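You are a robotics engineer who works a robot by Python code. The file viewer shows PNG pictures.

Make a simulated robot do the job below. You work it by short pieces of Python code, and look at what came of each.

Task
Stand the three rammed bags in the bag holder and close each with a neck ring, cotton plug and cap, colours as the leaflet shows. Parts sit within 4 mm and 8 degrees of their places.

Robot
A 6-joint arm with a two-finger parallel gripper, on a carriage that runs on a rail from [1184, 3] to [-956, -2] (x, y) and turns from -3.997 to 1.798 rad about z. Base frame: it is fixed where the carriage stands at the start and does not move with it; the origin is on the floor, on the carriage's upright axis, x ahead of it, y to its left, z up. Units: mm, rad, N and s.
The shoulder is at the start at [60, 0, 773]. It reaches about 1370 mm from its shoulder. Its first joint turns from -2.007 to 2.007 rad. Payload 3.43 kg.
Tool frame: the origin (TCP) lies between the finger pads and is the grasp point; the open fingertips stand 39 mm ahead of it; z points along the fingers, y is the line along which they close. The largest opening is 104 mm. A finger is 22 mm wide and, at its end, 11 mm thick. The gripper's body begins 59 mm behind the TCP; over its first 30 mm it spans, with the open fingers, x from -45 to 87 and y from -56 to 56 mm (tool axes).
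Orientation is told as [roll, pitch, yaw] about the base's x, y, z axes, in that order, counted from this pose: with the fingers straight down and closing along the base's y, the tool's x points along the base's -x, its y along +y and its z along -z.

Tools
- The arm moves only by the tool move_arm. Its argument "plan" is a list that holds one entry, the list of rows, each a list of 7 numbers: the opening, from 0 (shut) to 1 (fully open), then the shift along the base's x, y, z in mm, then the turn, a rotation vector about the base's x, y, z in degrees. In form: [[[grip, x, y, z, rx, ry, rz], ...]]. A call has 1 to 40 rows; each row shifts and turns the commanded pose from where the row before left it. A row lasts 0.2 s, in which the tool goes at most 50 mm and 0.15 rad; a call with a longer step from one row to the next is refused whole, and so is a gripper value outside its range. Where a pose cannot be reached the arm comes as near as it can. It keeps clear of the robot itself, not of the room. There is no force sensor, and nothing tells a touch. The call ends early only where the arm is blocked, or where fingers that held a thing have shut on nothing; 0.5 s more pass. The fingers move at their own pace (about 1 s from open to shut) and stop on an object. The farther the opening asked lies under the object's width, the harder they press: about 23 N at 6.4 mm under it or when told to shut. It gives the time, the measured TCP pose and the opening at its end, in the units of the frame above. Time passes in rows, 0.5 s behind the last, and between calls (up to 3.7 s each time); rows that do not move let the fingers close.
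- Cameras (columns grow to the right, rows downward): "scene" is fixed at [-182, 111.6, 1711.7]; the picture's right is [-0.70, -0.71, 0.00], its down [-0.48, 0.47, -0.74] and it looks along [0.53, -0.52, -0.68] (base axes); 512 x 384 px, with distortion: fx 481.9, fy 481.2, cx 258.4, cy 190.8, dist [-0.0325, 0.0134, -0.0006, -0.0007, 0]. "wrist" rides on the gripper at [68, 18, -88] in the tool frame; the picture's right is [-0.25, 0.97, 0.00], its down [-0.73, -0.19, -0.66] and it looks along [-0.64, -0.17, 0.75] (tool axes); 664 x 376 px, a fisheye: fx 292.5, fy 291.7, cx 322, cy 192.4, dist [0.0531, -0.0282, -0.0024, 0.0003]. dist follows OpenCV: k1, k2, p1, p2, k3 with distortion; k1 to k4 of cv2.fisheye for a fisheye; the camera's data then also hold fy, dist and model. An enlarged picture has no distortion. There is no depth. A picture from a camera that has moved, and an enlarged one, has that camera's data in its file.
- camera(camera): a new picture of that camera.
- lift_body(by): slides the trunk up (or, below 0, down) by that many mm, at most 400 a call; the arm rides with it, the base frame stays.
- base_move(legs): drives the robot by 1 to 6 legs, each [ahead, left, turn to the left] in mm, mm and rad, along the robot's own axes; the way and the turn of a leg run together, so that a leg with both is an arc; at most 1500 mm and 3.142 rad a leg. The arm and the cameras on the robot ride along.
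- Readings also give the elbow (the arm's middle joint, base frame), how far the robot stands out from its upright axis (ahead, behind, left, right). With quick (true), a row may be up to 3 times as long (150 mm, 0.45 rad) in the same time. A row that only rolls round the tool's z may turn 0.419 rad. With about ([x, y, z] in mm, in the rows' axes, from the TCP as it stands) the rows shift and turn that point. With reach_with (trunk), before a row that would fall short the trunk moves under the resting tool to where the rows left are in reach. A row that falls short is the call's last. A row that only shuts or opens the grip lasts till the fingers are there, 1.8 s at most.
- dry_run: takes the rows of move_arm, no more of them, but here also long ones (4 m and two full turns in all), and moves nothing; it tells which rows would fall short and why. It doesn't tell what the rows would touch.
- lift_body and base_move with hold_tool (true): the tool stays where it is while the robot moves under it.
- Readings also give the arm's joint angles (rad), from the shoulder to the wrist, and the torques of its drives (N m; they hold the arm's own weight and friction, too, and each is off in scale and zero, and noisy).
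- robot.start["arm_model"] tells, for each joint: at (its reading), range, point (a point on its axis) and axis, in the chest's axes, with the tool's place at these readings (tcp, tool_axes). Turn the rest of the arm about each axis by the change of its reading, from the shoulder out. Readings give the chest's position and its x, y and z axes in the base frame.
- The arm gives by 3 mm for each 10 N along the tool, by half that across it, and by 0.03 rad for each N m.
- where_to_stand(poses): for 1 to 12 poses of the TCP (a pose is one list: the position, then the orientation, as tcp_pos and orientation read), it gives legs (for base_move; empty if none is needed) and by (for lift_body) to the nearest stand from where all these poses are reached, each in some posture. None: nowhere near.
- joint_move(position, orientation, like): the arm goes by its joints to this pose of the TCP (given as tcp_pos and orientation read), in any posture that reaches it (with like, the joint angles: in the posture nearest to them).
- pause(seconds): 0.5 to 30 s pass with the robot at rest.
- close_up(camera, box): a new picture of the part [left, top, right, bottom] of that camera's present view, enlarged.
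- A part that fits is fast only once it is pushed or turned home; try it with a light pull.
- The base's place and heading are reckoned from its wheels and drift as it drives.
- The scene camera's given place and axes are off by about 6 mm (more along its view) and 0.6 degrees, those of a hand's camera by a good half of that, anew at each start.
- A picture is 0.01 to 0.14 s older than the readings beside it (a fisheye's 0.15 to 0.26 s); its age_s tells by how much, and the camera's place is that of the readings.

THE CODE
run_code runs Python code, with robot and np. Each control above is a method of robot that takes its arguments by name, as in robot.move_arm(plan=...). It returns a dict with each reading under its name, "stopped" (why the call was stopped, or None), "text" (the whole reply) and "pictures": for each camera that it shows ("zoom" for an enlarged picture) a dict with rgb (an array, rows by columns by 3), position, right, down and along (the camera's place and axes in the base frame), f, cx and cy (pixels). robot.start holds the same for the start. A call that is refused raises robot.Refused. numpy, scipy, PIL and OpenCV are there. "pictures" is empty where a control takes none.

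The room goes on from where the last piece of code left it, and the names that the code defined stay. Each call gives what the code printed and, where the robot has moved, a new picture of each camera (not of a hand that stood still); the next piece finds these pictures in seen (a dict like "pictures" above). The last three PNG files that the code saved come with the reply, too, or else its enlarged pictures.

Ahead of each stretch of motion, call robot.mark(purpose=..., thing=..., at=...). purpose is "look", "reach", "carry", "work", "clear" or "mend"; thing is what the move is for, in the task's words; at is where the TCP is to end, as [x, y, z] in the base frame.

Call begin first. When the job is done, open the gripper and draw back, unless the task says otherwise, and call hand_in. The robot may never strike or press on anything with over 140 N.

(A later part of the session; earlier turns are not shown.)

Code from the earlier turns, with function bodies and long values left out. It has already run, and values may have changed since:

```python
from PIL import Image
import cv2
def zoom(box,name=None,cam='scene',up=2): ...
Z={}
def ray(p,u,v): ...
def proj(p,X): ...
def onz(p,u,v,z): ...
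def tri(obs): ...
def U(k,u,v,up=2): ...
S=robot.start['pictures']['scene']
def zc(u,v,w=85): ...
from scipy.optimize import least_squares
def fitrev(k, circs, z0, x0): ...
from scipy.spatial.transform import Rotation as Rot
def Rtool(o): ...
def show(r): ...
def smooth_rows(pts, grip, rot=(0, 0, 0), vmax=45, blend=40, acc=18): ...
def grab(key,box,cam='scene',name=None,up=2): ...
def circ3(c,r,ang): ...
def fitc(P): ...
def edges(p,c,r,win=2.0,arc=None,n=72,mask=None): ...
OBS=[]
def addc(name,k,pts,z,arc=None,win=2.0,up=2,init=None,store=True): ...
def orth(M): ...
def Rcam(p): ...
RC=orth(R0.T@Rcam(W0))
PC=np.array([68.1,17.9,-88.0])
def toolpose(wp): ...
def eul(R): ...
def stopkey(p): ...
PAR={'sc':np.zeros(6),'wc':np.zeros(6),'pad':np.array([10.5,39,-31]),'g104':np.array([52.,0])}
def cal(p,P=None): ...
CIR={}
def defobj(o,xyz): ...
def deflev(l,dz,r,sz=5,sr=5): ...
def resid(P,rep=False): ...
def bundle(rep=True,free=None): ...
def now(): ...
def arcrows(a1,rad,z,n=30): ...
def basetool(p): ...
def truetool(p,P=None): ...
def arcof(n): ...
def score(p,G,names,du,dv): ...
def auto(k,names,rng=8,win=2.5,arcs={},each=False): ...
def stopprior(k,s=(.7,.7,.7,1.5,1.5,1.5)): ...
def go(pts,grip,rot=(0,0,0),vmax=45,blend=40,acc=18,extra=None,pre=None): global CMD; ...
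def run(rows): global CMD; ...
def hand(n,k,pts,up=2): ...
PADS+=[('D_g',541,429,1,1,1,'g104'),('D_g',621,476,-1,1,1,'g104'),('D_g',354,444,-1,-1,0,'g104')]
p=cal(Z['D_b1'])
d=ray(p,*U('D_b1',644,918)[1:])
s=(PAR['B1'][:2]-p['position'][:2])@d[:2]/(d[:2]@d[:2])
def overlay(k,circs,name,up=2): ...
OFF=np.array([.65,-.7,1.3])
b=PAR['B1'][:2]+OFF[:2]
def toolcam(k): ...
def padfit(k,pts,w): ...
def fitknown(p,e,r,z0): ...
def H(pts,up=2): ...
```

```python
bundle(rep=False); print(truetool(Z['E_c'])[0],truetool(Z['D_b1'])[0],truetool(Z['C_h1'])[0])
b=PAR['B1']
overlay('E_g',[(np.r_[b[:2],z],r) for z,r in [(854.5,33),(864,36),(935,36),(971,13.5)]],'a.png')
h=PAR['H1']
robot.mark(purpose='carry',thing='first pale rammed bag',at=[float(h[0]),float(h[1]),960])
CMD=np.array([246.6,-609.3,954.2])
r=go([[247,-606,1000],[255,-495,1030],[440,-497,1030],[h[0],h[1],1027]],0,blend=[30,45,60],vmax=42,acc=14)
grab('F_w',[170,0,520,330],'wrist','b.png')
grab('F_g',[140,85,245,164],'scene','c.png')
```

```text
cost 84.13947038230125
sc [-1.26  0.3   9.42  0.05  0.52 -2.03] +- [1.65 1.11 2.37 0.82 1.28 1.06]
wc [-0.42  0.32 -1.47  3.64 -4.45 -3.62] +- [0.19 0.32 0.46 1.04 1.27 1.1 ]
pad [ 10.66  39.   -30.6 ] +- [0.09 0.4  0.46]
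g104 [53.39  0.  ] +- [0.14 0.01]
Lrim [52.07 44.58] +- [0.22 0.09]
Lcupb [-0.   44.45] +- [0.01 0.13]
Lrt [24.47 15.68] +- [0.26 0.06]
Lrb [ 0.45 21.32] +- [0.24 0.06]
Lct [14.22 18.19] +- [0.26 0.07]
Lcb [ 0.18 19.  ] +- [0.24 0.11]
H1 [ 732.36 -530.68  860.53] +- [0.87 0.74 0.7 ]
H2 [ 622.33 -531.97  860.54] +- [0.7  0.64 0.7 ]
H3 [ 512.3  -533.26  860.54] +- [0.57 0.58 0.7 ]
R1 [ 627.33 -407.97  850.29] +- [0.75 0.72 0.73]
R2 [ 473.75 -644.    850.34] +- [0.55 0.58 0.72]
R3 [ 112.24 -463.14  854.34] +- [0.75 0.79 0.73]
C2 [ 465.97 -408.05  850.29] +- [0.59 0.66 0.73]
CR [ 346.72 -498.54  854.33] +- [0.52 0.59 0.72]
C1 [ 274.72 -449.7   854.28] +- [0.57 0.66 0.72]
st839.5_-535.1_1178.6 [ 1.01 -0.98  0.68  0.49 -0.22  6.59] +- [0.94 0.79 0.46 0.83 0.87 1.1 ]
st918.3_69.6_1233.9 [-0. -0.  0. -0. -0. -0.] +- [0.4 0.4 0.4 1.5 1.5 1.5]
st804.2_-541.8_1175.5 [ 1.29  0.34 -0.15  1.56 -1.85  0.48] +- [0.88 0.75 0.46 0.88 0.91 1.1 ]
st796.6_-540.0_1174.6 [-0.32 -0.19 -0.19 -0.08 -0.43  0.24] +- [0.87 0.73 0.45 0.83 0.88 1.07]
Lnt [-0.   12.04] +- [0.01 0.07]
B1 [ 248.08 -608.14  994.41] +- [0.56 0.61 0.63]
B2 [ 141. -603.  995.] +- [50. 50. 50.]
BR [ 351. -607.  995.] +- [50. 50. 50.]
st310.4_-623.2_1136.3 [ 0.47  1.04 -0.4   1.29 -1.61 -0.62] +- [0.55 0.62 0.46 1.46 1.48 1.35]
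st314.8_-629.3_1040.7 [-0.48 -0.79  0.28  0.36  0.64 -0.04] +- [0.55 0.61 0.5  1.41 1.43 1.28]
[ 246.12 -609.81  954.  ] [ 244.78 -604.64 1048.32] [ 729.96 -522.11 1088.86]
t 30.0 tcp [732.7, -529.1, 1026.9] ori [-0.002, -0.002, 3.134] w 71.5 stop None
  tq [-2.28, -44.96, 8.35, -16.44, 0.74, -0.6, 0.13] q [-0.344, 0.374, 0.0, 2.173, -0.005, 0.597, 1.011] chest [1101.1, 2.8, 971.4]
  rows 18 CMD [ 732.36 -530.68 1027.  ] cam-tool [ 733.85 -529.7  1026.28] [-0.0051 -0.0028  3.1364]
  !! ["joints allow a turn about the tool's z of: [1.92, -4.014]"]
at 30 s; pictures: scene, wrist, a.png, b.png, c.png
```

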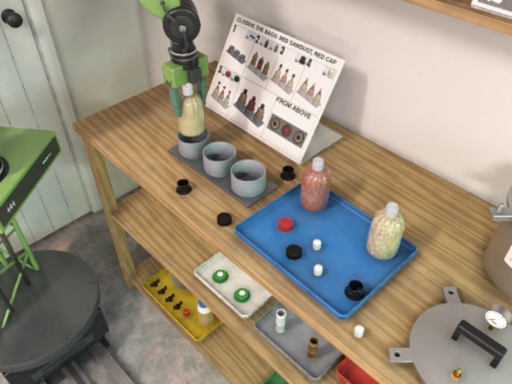

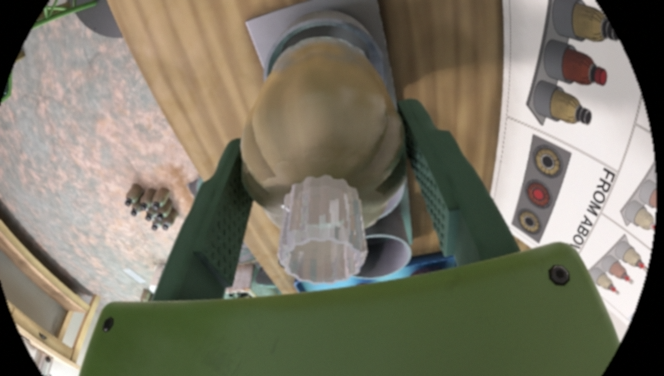

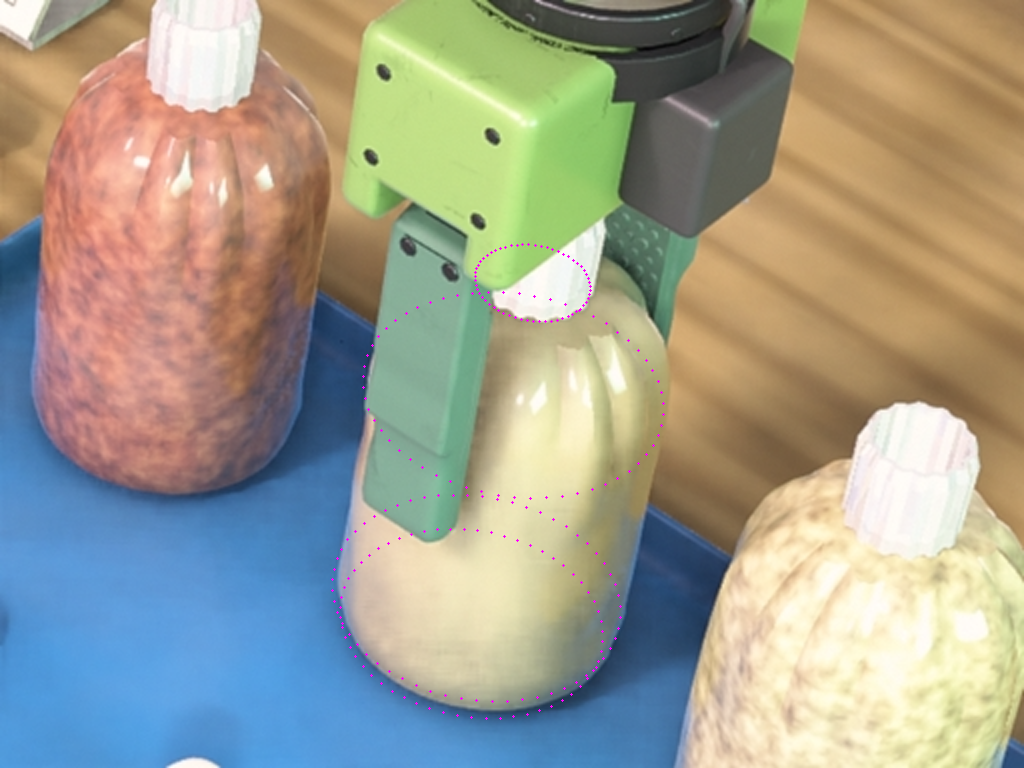

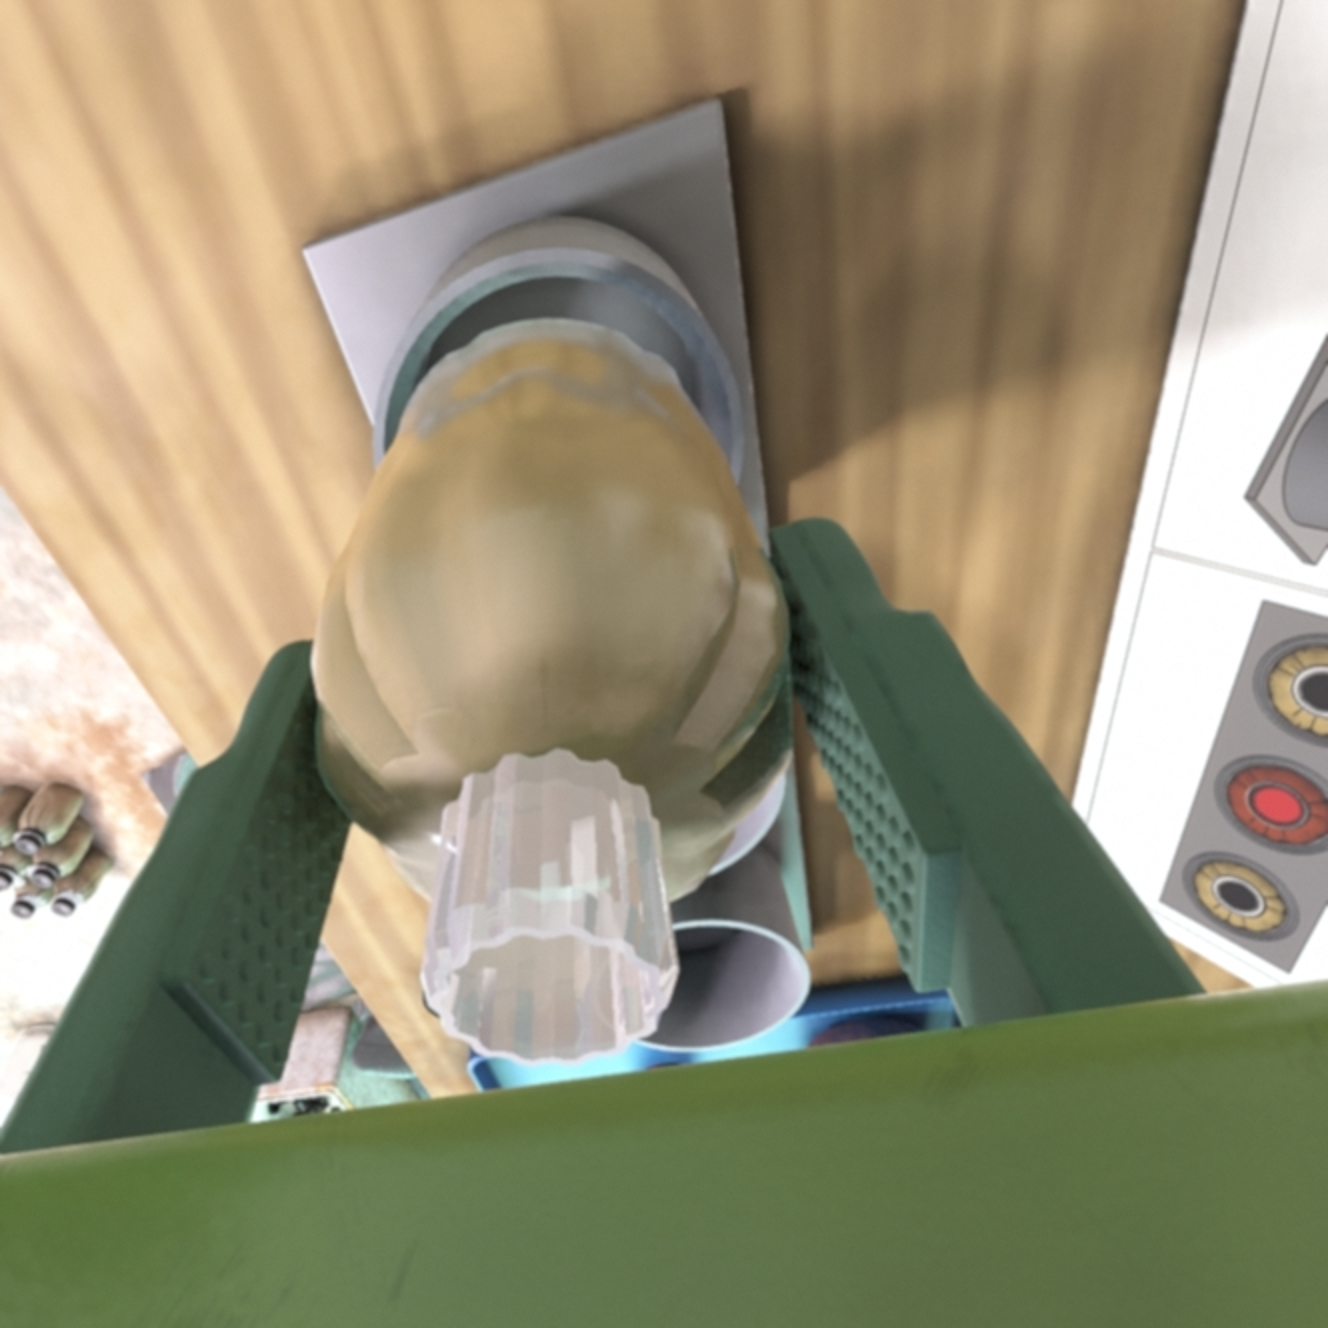

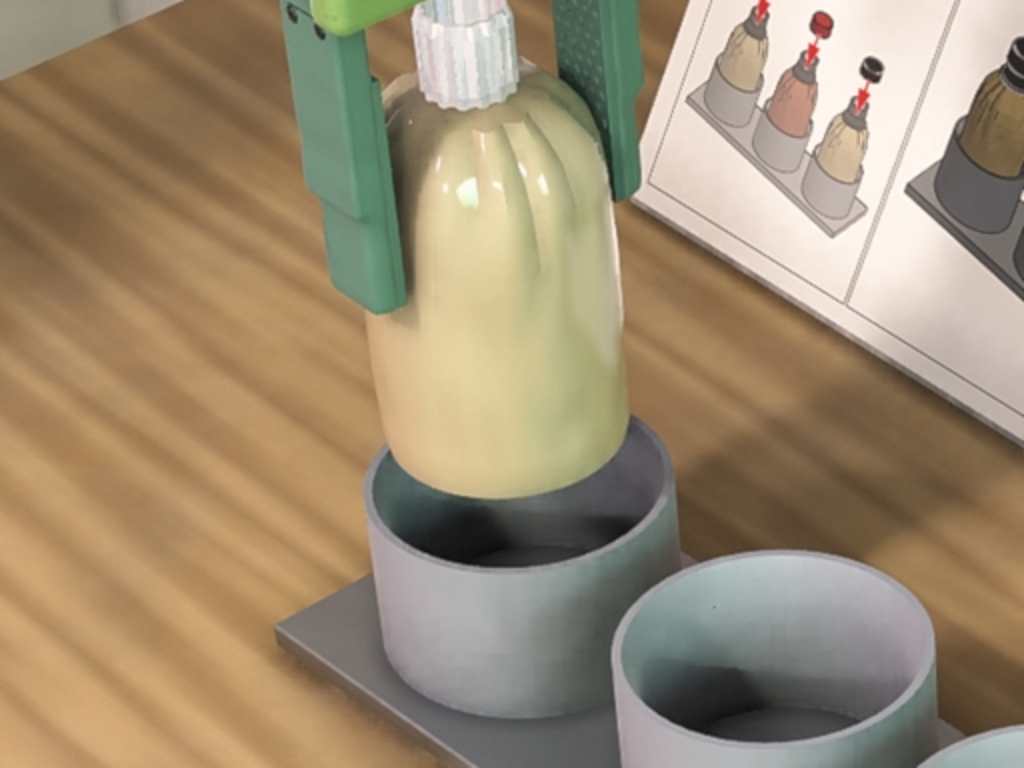

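```python
grab('F_h',[255,0,400,100],'wrist'); grab('F_h3',[345,215,425,290],'wrist')
auto('F_h',['h1','h1b'],arcs={'h1':(-60,60),'h1b':(-45,45)},rng=10); auto('F_h3',['h3'],arcs={'h3':(-170,-10)},rng=12)
def locate(k):
    stopprior(k,(1.2,1.2,1.2,1.5,1.5,1.5)); sk=stopkey(Z[k])
    allo=OBS[:]; allp=PADS[:]
    OBS[:]=[o for o in allo if 'wpose' in Z[o[1]] and stopkey(Z[o[1]])==sk]; PADS[:]=[o for o in allp if stopkey(Z[o[0]])==sk]
    try: bundle(rep=True,free=[sk])
    finally: OBS[:]=allo; PADS[:]=allp
    t,R=truetool(Z[k]); print('tool',t,eul(R)*1000); return t,R
t,R=locate('F_h')
def lat(k,pts,c,up=2):
    # sideways offset (mm, + to picture right) of rays from vertical axis through c
    p=cal(Z[k]); e=H(pts,up); d=np.atleast_2d(ray(p,e[:,0],e[:,1]))[:,:2]; d=d/np.linalg.norm(d,axis=1,keepdims=True); v=np.array(c[:2])-p['position'][:2]
    return d[:,0]*v[1]-d[:,1]*v[0]
print(lat('F_g',[(381,410),(629,400),(368,320),(620,270),(417,70),(519,70),(364,495),(675,470)],PAR['H1']))
print('bag bottom',t+R@[0,-.3,99.7],'cup',PAR['H1'])
overlay('F_g',[(t+R@[0,-.3,z],r) for z,r in [(99.7,32.5),(90,35.7),(20,35.7),(-17,13.5)]],'a.png')
```

```text
h1 F_h shift -6 -9 n 23 xy [ 733.85 -530.03] dia 88.89 rms 0.04
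h1b F_h shift -6 -9 n 18 xy [ 733.88 -530.02] dia 88.95 rms 0.03
h3 F_h3 shift -6 -8 n 33 xy [ 514.54 -532.65] dia 88.66 rms 0.03
h1 F_h rms mm 0.09 | h1b F_h rms mm 0.07 | h3 F_h3 rms mm 0.03 | 
cost 12.398977076847562
st802.1_-548.4_1114.0 [-1.13 -0.72  0.12  0.32  2.2   0.3 ] +- [0.14 0.19 0.27 1.31 1.09 0.54]
tool [ 731.85 -529.97 1026.87] [  -3.85   -4.58 3135.5 ]
[-36.26  33.55 -36.54  34.28 -14.92  12.09 -44.22  44.94]
bag bottom [ 731.4  -529.28  927.17] cup [ 732.36 -530.68  860.53]
at 30 s; pictures: a.png
```

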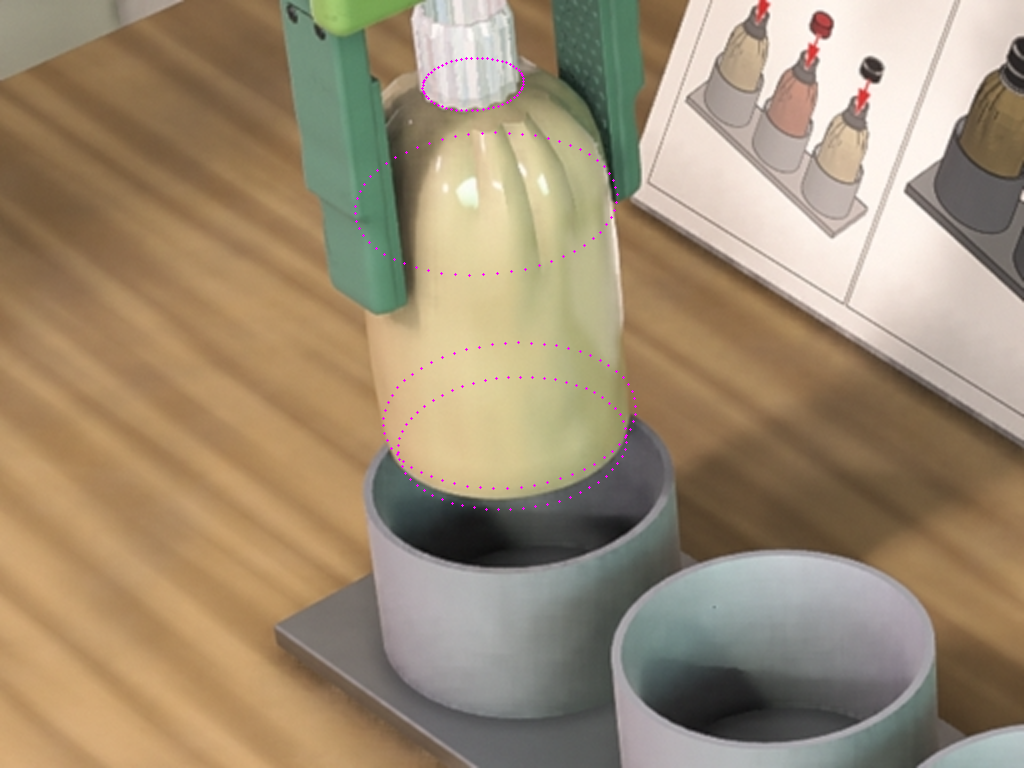

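```python
CMD=t.copy(); h=t[:2]+[.5,-1.6]
robot.mark(purpose='carry',thing='first pale rammed bag',at=[float(h[0]),float(h[1]),960])
r=go([[*h,1016],[*h,960.2]],0,rot=np.degrees([.003,.003,.004]),vmax=14,acc=7,blend=5)
grab('G_g',[140,100,245,179],'scene','a.png')
grab('G_h',[235,0,420,130],'wrist','b.png',up=1.5)
```

```text
t 31.8 tcp [732.3, -531.3, 961.0] ori [-0.007, -0.006, -3.14] w 71.5 stop None
  tq [-3.66, -48.05, 8.99, -15.72, 0.16, -0.67, 0.23] q [-0.347, 0.461, 0.0, 2.227, -0.019, 0.457, 1.019] chest [1101.3, 2.7, 971.4]
  rows 7 CMD [ 732.35 -531.57  960.2 ] cam-tool [ 733.35 -532.21  959.51] [-0.006  -0.0044 -3.1381]
  !! ["joints allow a turn about the tool's z of: [1.92, -4.014]"]
at 32 s; pictures: scene, wrist, a.png, b.png
```

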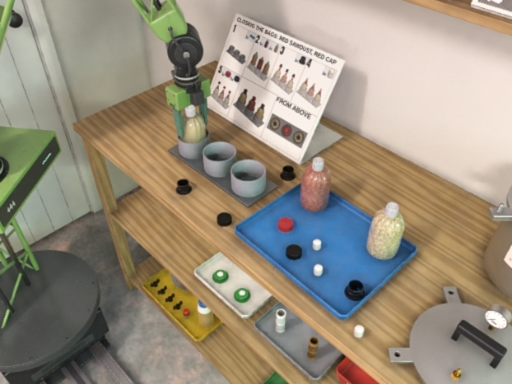

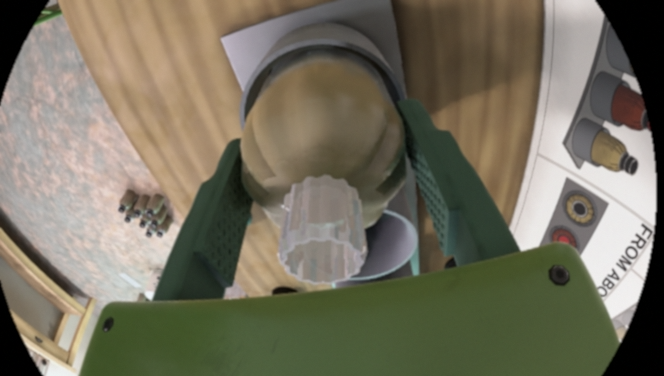

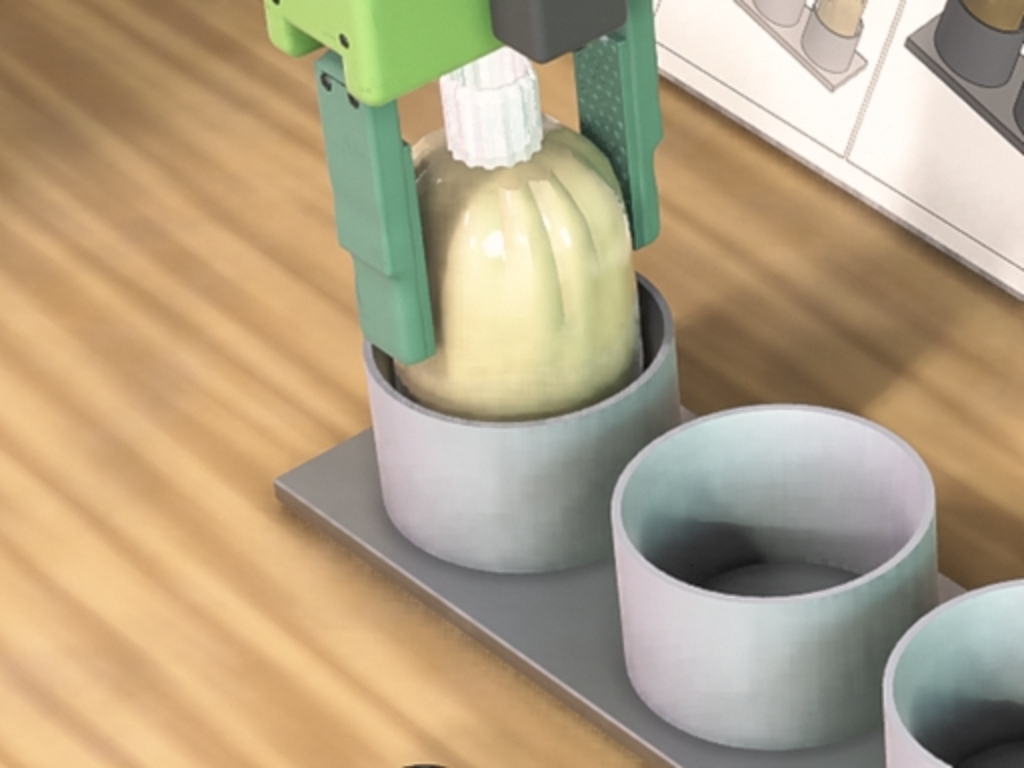

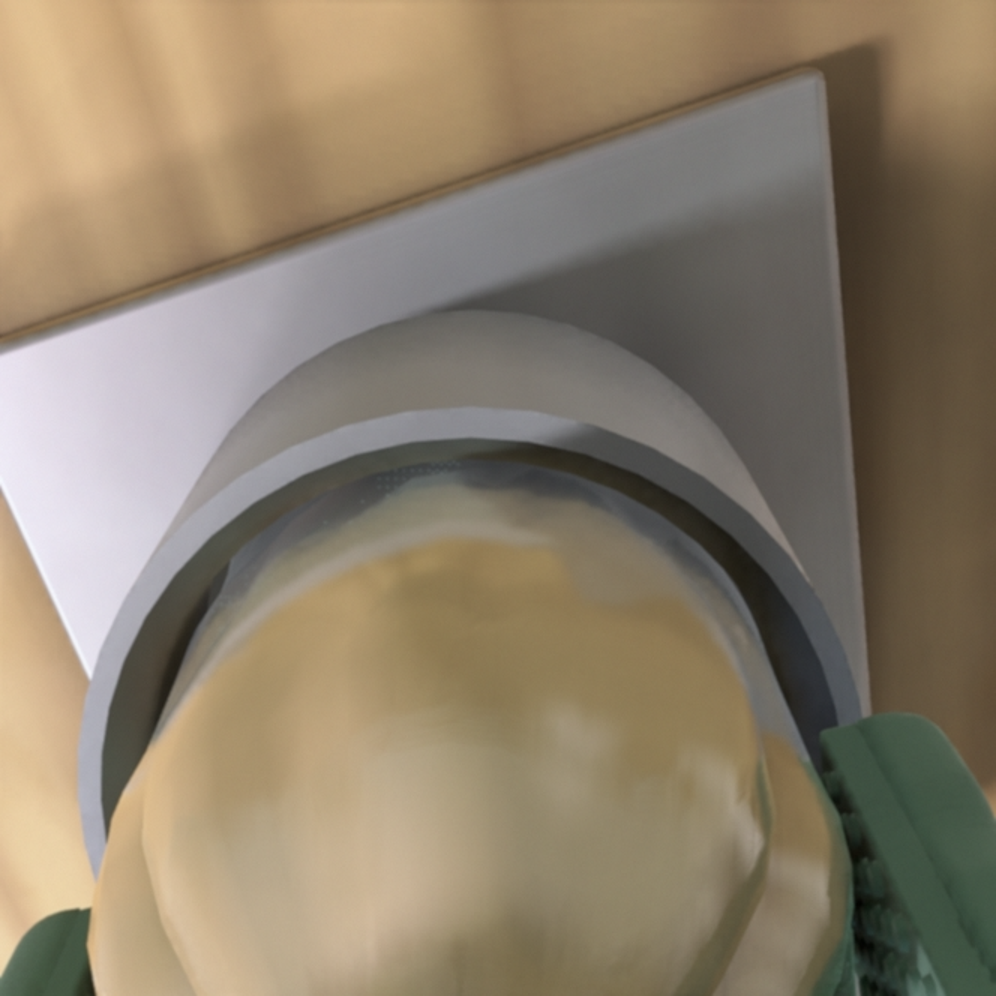

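```python
auto('G_h',['h1','h1b'],arcs={'h1':(-70,70),'h1b':(-45,45)},rng=10); t,R=locate('G_h')
def neckc(k,pts,z): 
    e=H(pts); P=onz(cal(Z[k]),e[:,0],e[:,1],z)[:,:2]; d=P.mean(0)-S['position'][:2]; d/=np.linalg.norm(d); n=np.array([-d[1],d[0]])
    return d*(P[4:]@d).mean()+n*(P[:4]@n).mean()
n1=neckc('b1',[(483,178),(491,97),(618,188),(632,105),(560,49),(555,229)],983)
nR=neckc('bR',[(477,180),(481,110),(605,190),(615,110),(548,58),(545,227)],983)
n2=neckc('b2',[(494,175),(509,97),(636,193),(657,110),(580,46),(570,234)],983)
dn=PAR['B1'][:2]-n1; nR+=dn; n2+=dn; print(dn,nR,n2)
def level(R,yaw=np.pi): return np.degrees(Rot.from_matrix(Rtool([0,0,yaw])@R.T).as_rotvec())
CMD=t.copy()
robot.mark(purpose='clear',thing='first pale rammed bag',at=[float(t[0]),float(t[1]),float(t[2])])
r=run([[.95,0,0,0,0,0,0]])
grab('H_n',[270,165,375,295],'wrist'); grab('H_h',[235,0,420,130],'wrist'); grab('H_s',[150,90,235,154],'scene')
robot.mark(purpose='reach',thing='red rammed bag',at=[*map(float,nR),954])
r=go([[t[0],t[1],1050],[*nR,1050],[*nR,954.5]],.95,rot=level(R),blend=[45,40],vmax=45,acc=15)
grab('I_w',[170,0,520,330],'wrist','a.png',up=1.5)
grab('I_g',[265,130,375,213],'scene','b.png')
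grab('I_s',[145,92,240,163],'scene','c.png')
```

```text
h1 G_h shift -1 1 n 26 xy [ 732.7  -530.64] dia 88.32 rms 0.03
h1b G_h shift -1 1 n 19 xy [ 732.52 -530.62] dia 88.53 rms 0.03
h1 G_h rms mm 0.07 | h1b G_h rms mm 0.06 | 
cost 12.472728211289297
st801.9_-550.4_1047.1 [ 0.28 -0.21  0.91  0.49  1.16 -0.  ] +- [0.13 0.12 0.6  1.34 1.18 1.5 ]
tool [ 732.84 -531.74  961.53] [   -6.99    -6.34 -3139.04]
[ 0.7  -0.91] [ 352.95 -610.46] [ 143.17 -605.62]
t 32.6 tcp [734.1, -532.6, 960.9] ori [-0.004, -0.003, -3.14] w 99.3 stop None
  tq [-1.29, -48.11, 6.58, -14.74, 0.66, -0.76, 0.18] q [-0.349, 0.463, 0.0, 2.225, -0.012, 0.457, 1.014] chest [1101.3, 2.8, 971.4]
  rows 1 CMD [ 732.84 -531.74  961.53] cam-tool [ 733.2  -531.56  960.02] [-0.0075 -0.0042 -3.1398]
  !! ["joints allow a turn about the tool's z of: [1.92, -4.014]"]
t 36.0 tcp [354.3, -610.3, 953.1] ori [-0.003, 0.008, -3.141] w 99.3 stop None
  tq [-1.26, -70.21, 8.52, -18.61, 0.65, -0.76, 0.33] q [-0.035, 0.789, 0.0, 1.471, 0.003, 0.888, 0.686] chest [1101.3, 2.7, 971.4]
  rows 15 CMD [ 352.95 -610.46  954.5 ] cam-tool [ 353.95 -610.54  952.27] [-0.0011  0.0067 -3.1395]
  !! ["joints allow a turn about the tool's z of: [2.269, -3.665]"]
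at 36 s; pictures: scene, wrist, a.png, b.png, c.png
```

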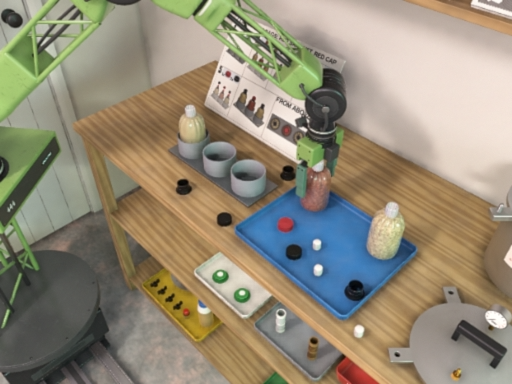

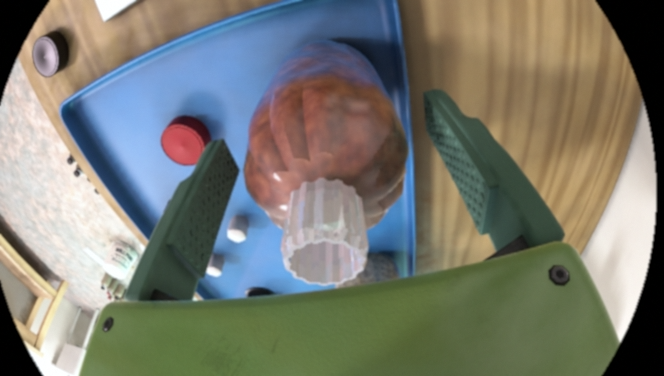

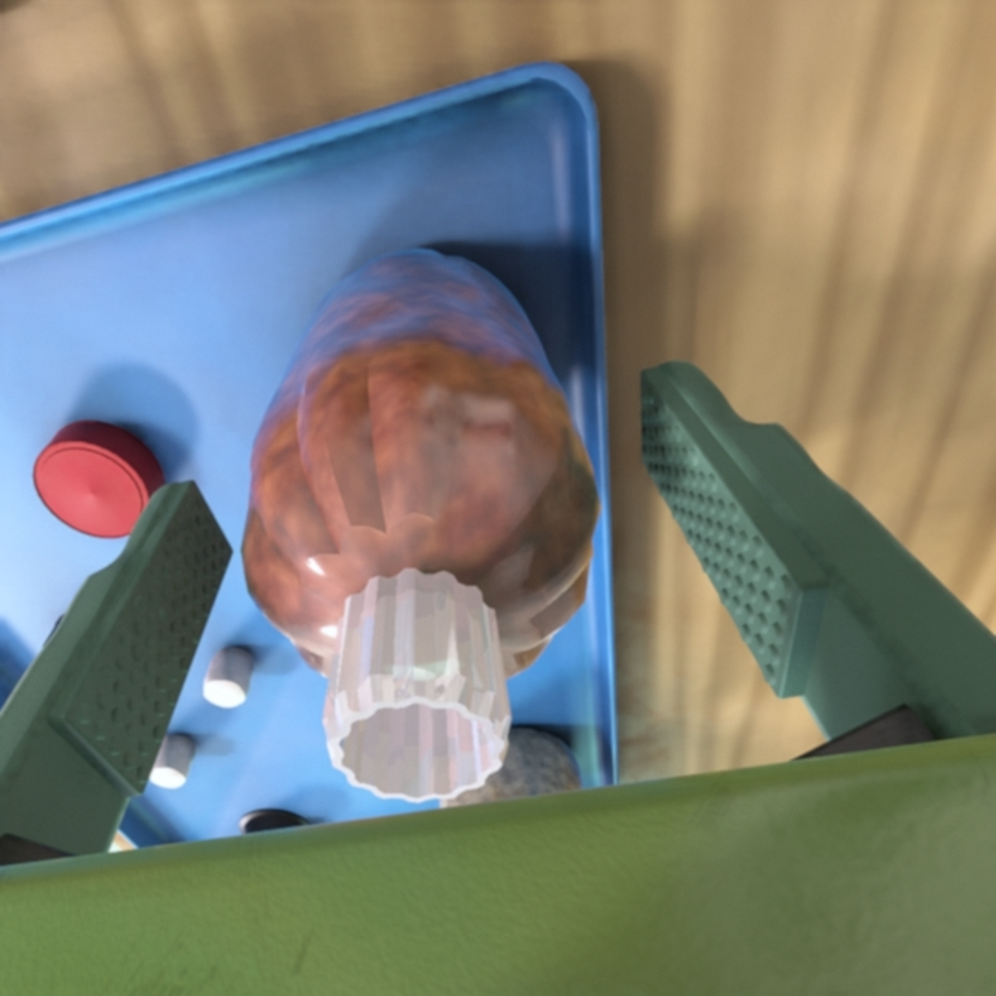

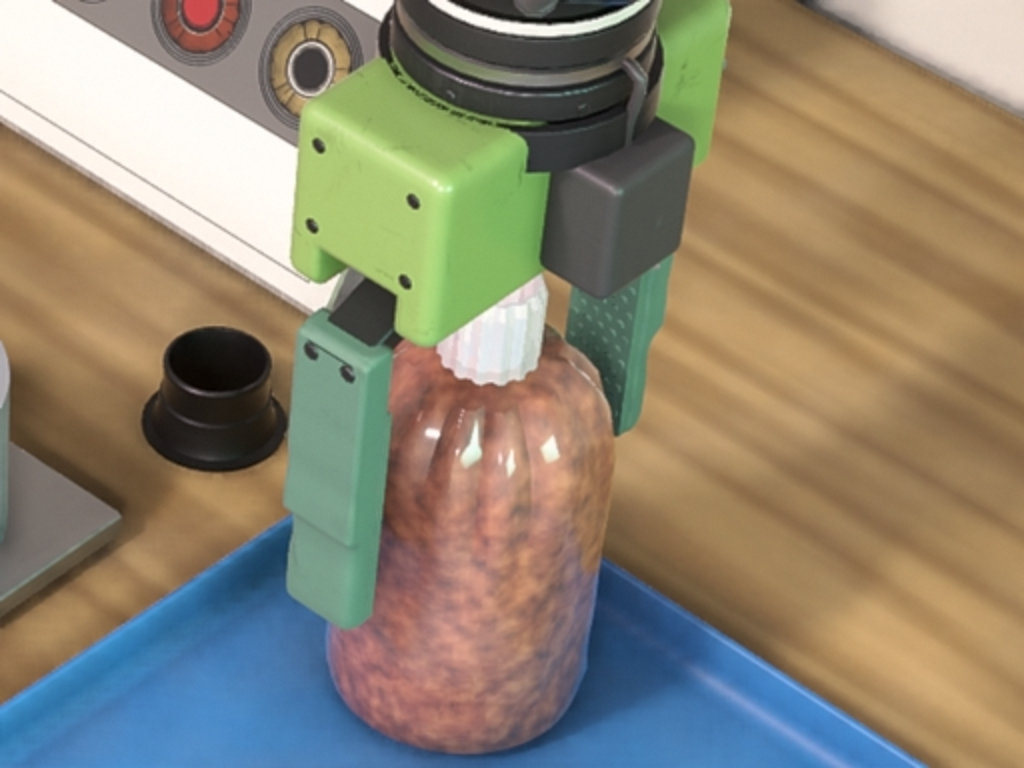

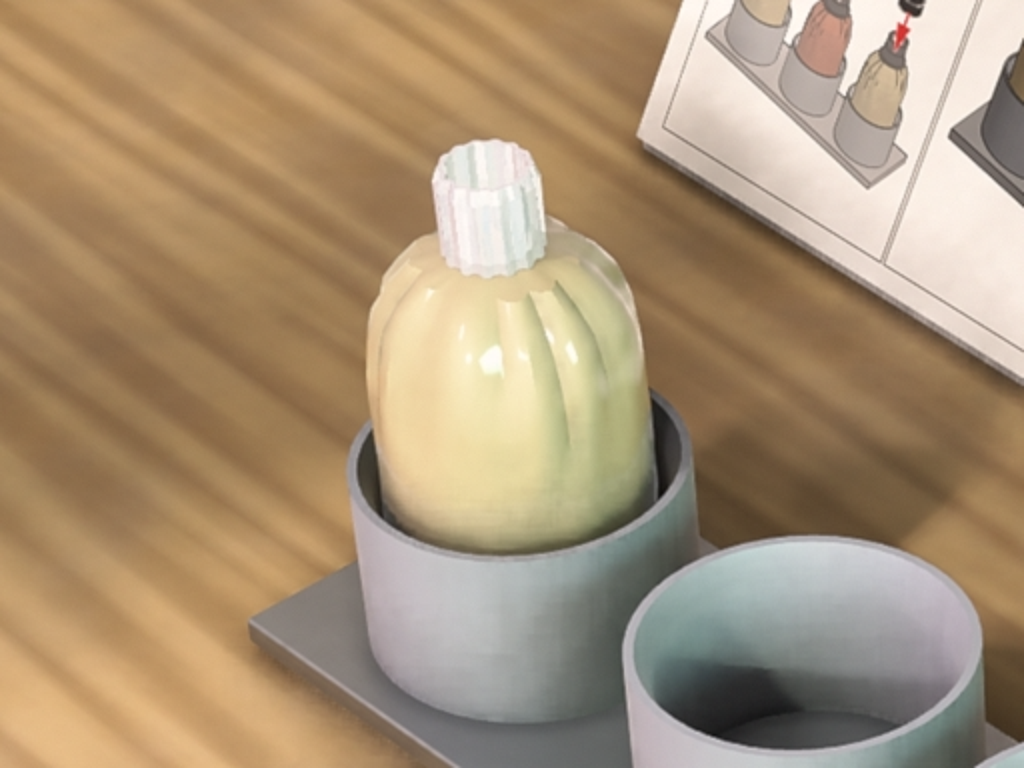

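```python
print('red in tool',fitknown(toolcam('I_w'),H([(331,752),(412,699),(502,745),(425,800),(345,722),(488,778),(360,787),(475,715)],1.5),12.04,-40))
m1=neckc('I_s',[(433,180),(440,245),(543,178),(547,240),(487,139),(494,277)],989.2)+dn; print('bag1',m1,'cup',PAR['H1'])
h=PAR['H2']
robot.mark(purpose='reach',thing='red rammed bag',at=[*map(float,nR),954])
r=run([[0,0,0,0,0,0,0]])
grab('J_w',[270,165,375,295],'wrist','a.png',up=1.5); grab('J_c',[20,20,230,180],'wrist')
auto('J_c',['cRt','c2t','cRb'],rng=8,arcs={'cRt':(140,240),'c2t':(130,230),'cRb':(-50,50)}); t,R=locate('J_c'); tJ,RJ=t,R
```

```text
red in tool (array([ -2.78,  -0.6 , -37.45]), np.float64(0.1285650976319564))
bag1 [ 733.33 -531.38] cup [ 732.36 -530.68  860.53]
t 37.2 tcp [354.2, -610.1, 953.1] ori [-0.001, 0.008, -3.141] w 72.6 stop None
  tq [-2.4, -67.51, 9.58, -18.46, 0.43, -0.96, 0.17] q [-0.035, 0.789, 0.0, 1.473, 0.005, 0.887, 0.684] chest [1101.2, 2.8, 971.4]
  rows 1 CMD [ 352.95 -610.46  954.5 ] cam-tool [ 353.93 -610.31  952.25] [ 0.0009  0.0064 -3.1396]
  !! ["joints allow a turn about the tool's z of: [2.269, -3.665]"]
cRt J_c shift -3 0 n 21 xy [ 346.8  -497.09] dia 36.03 rms 0.05
c2t J_c shift -3 0 n 21 xy [ 466.32 -406.63] dia 36.78 rms 0.04
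cRb J_c shift -3 0 n 18 xy [ 347.37 -498.  ] dia 36.56 rms 0.08
cRt J_c rms mm 0.05 | c2t J_c rms mm 0.04 | cRb J_c rms mm 0.12 | 
cost 13.916236243806406
st421.5_-628.0_1040.7 [-0.3  -1.04 -0.23 -0.49  0.46 -0.14] +- [0.27 0.19 0.32 1.36 1.26 1.07]
tool [ 353.83 -611.19  952.66] [    0.44     6.73 -3140.44]
at 37 s; pictures: scene, wrist, a.png
```

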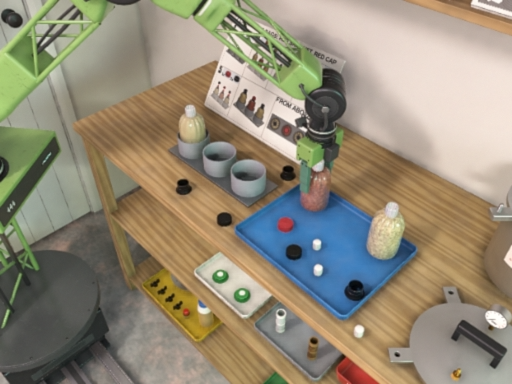

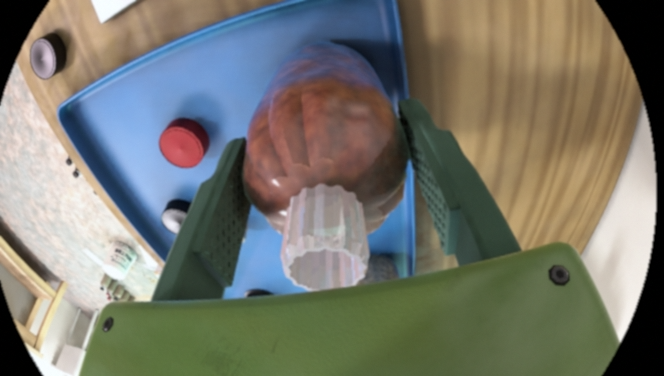

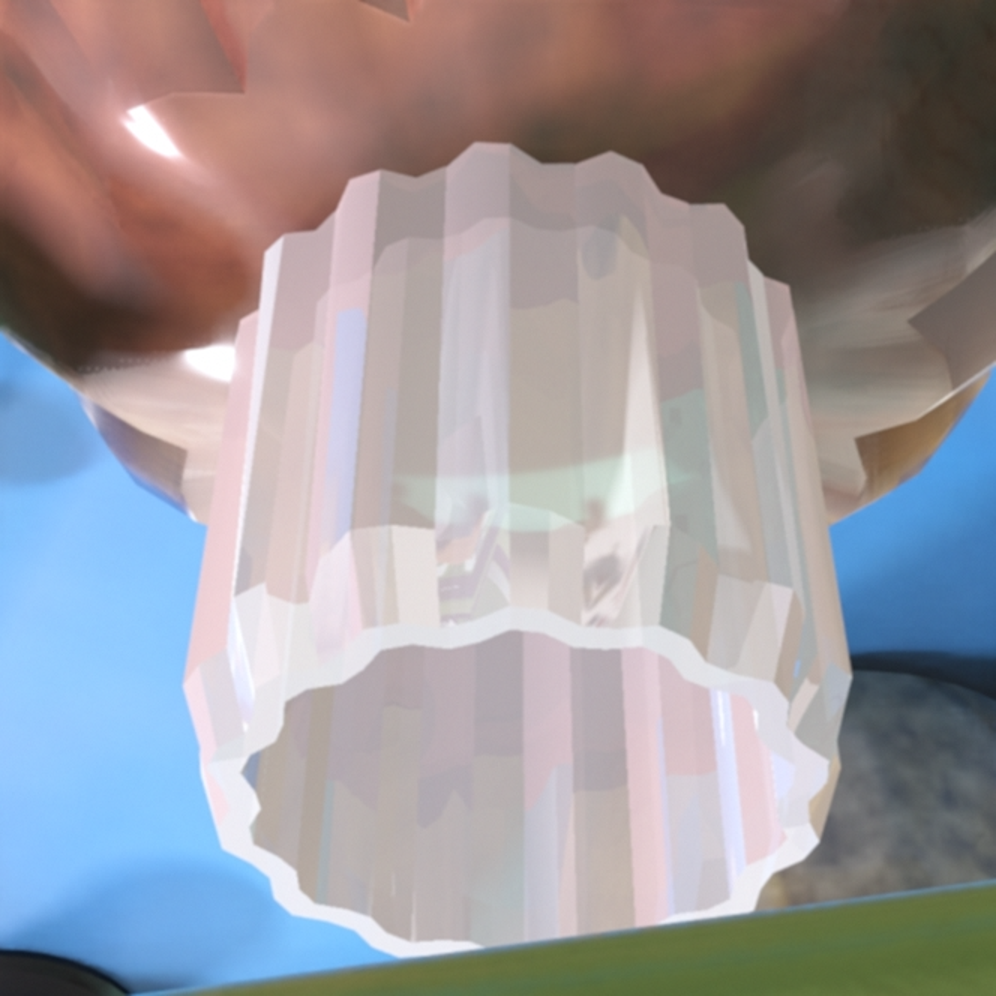

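```python
e=H([(365,630),(520,605),(670,627),(775,686),(828,765),(820,842),(752,908),(400,956),(290,913),(222,845),(205,765),(257,686)],1.5)
c,_=fitknown(toolcam('J_w'),e,12.04,-40); print(c,_)
e2=H([(365,174),(492,143),(622,153),(724,205),(790,282),(275,240),(240,320)],1.5)
print(fitc(onz(toolcam('J_w'),e2[:,0],e2[:,1],c[2]+23))[0])
h=PAR['H2'][:2]-[c[0],-c[1]]
CMD=t.copy()
robot.mark(purpose='carry',thing='red rammed bag',at=[float(h[0]),float(h[1]),959])
r=go([[t[0],t[1],1030],[h[0],h[1],1026]],0,blend=45,vmax=42,acc=14)
grab('K_h',[235,0,420,130],'wrist','a.png',up=1.5); grab('K_n',[270,165,375,295],'wrist','c.png',up=1.5)
grab('K_g',[165,100,270,179],'scene','b.png')
```

```text
[ -0.44   0.13 -41.85] 0.06274280635818949
[ 0.68  0.57 12.99]
t 39.9 tcp [623.0, -531.9, 1027.2] ori [-0.001, 0.008, -3.141] w 72.6 stop None
  tq [-1.41, -49.55, 9.26, -19.34, 0.7, -0.74, -0.05] q [-0.202, 0.443, 0.0, 2.032, 0.009, 0.672, 0.85] chest [1101.1, 2.7, 971.4]
  rows 11 CMD [ 622.78 -531.85 1026.  ] cam-tool [ 622.48 -532.83 1025.93] [-0.0004  0.0071 -3.1391]
  !! ["joints allow a turn about the tool's z of: [2.094, -3.84]"]
at 40 s; pictures: scene, wrist, a.png, c.png, b.png
```

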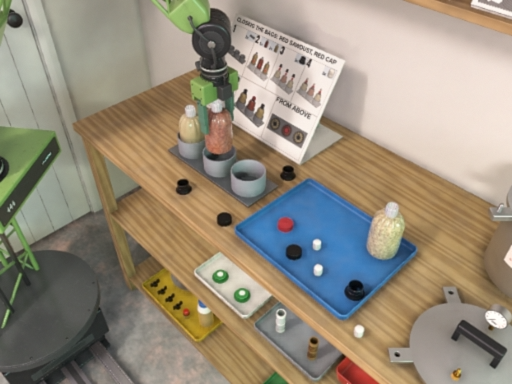

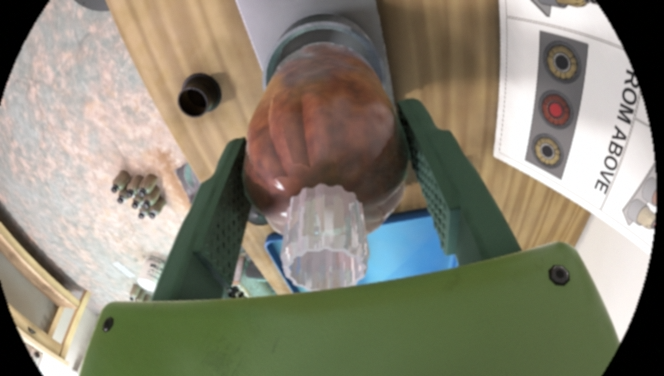

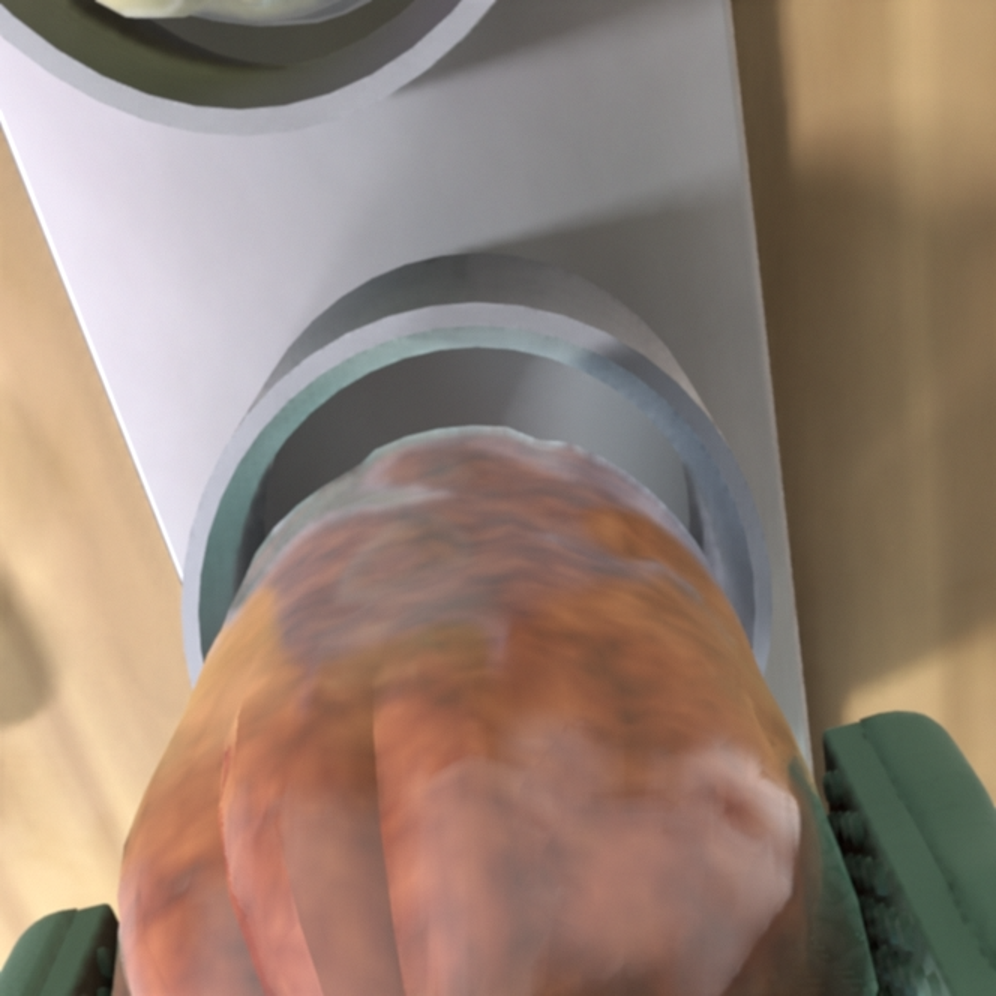

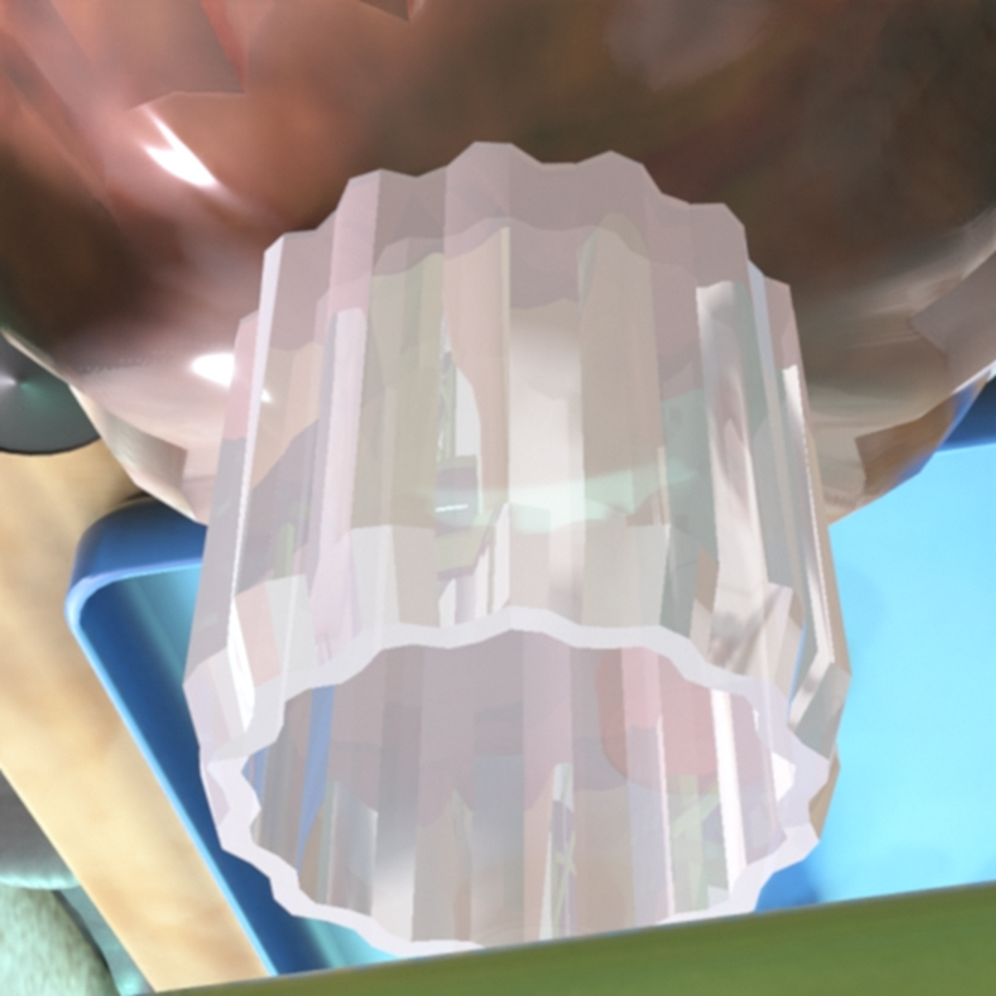

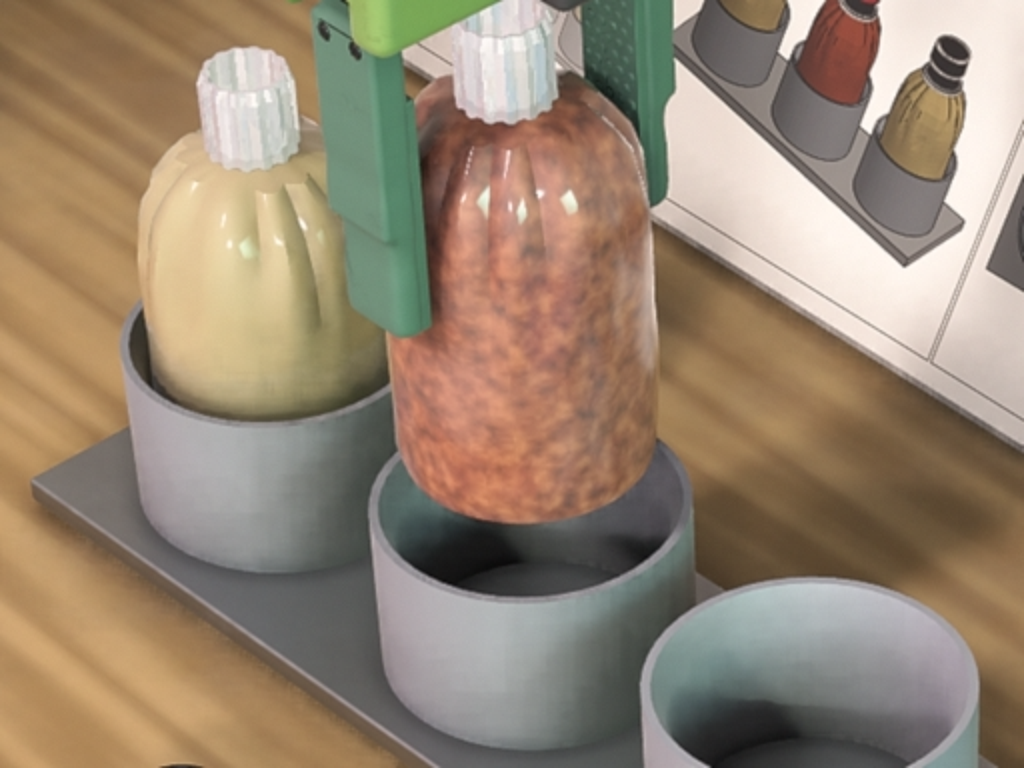

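```python
grab('K_r',[160,55,245,135],'wrist')
auto('K_h',['h2','h2b'],arcs={'h2':(-60,60),'h2b':(-45,45)},rng=10); auto('K_r',['r1t','r1b'],rng=12,arcs={'r1t':(130,230),'r1b':(-80,80)}); t,R=locate('K_h')
l=lat('K_g',[(394,430),(658,420),(388,345),(656,280),(455,80),(557,80),(368,515),(692,492)],PAR['H2']); print(l,l.reshape(-1,2).mean(1))
bt=t+R@(np.array([-.2,.2,-41.8])+RJ.T@[0,0,-140.1]); print('bottom',bt,'cup',PAR['H2'])
err=bt[:2]-PAR['H2'][:2]; dr=np.array([-.625,-.78]); ls=l[:4].mean()-l[6:].mean(); print('lat wrist',err@dr,'scene',ls)
err=err+dr*(ls-err@dr)*.5; assert np.linalg.norm(err)<4
CMD=t.copy(); h=t[:2]-err; zt=t[2]-(bt[2]-PAR['H2'][2])-.3
robot.mark(purpose='carry',thing='red rammed bag',at=[float(h[0]),float(h[1]),float(zt)])
r=go([[*h,1015],[*h,zt]],0,vmax=14,acc=7,blend=5)
grab('L_g',[165,105,270,184],'scene','a.png')
grab('L_h',[235,0,420,130],'wrist','b.png',up=1.5)
```

```text
h2 K_h shift -2 -2 n 20 xy [ 622.71 -531.64] dia 89.07 rms 0.03
h2b K_h shift -2 -2 n 14 xy [ 622.58 -531.63] dia 89.38 rms 0.05
r1t K_r shift -1 -4 n 21 xy [ 627.48 -406.97] dia 28.86 rms 0.02
r1b K_r shift -1 -4 n 20 xy [ 628.12 -408.23] dia 42.13 rms 0.11
h2 K_h rms mm 0.08 | h2b K_h rms mm 0.1 | r1t K_r rms mm 0.14 | r1b K_r rms mm 0.16 | 
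cost 19.62354180268234
st690.0_-550.6_1114.4 [-0.07 -0.4   0.86  0.37  2.01  0.27] +- [0.18 0.19 0.28 1.25 1.21 0.7 ]
tool [ 622.8  -532.54 1027.74] [   -1.09     5.52 -3139.77]
[-35.49  35.98 -35.04  37.04 -12.03  13.92 -44.65  44.48] [ 0.25  1.    0.95 -0.09]
bottom [ 622.2  -532.57  929.44] cup [ 622.33 -531.97  860.54]
lat wrist 0.5520951654253157 scene 0.7103838522240693
t 41.5 tcp [623.4, -531.6, 959.6] ori [-0.001, 0.008, -3.141] w 72.6 stop None
  tq [-1.81, -50.69, 7.97, -15.66, 0.3, -0.59, 0.11] q [-0.202, 0.522, 0.0, 2.087, 0.01, 0.538, 0.846] chest [1101.2, 2.8, 971.5]
  rows 7 CMD [ 622.99 -531.88  958.55] cam-tool [ 624.21 -531.87  958.05] [ 0.001   0.0063 -3.139 ]
  !! ["joints allow a turn about the tool's z of: [2.094, -3.84]"]
at 42 s; pictures: scene, wrist, a.png, b.png
```

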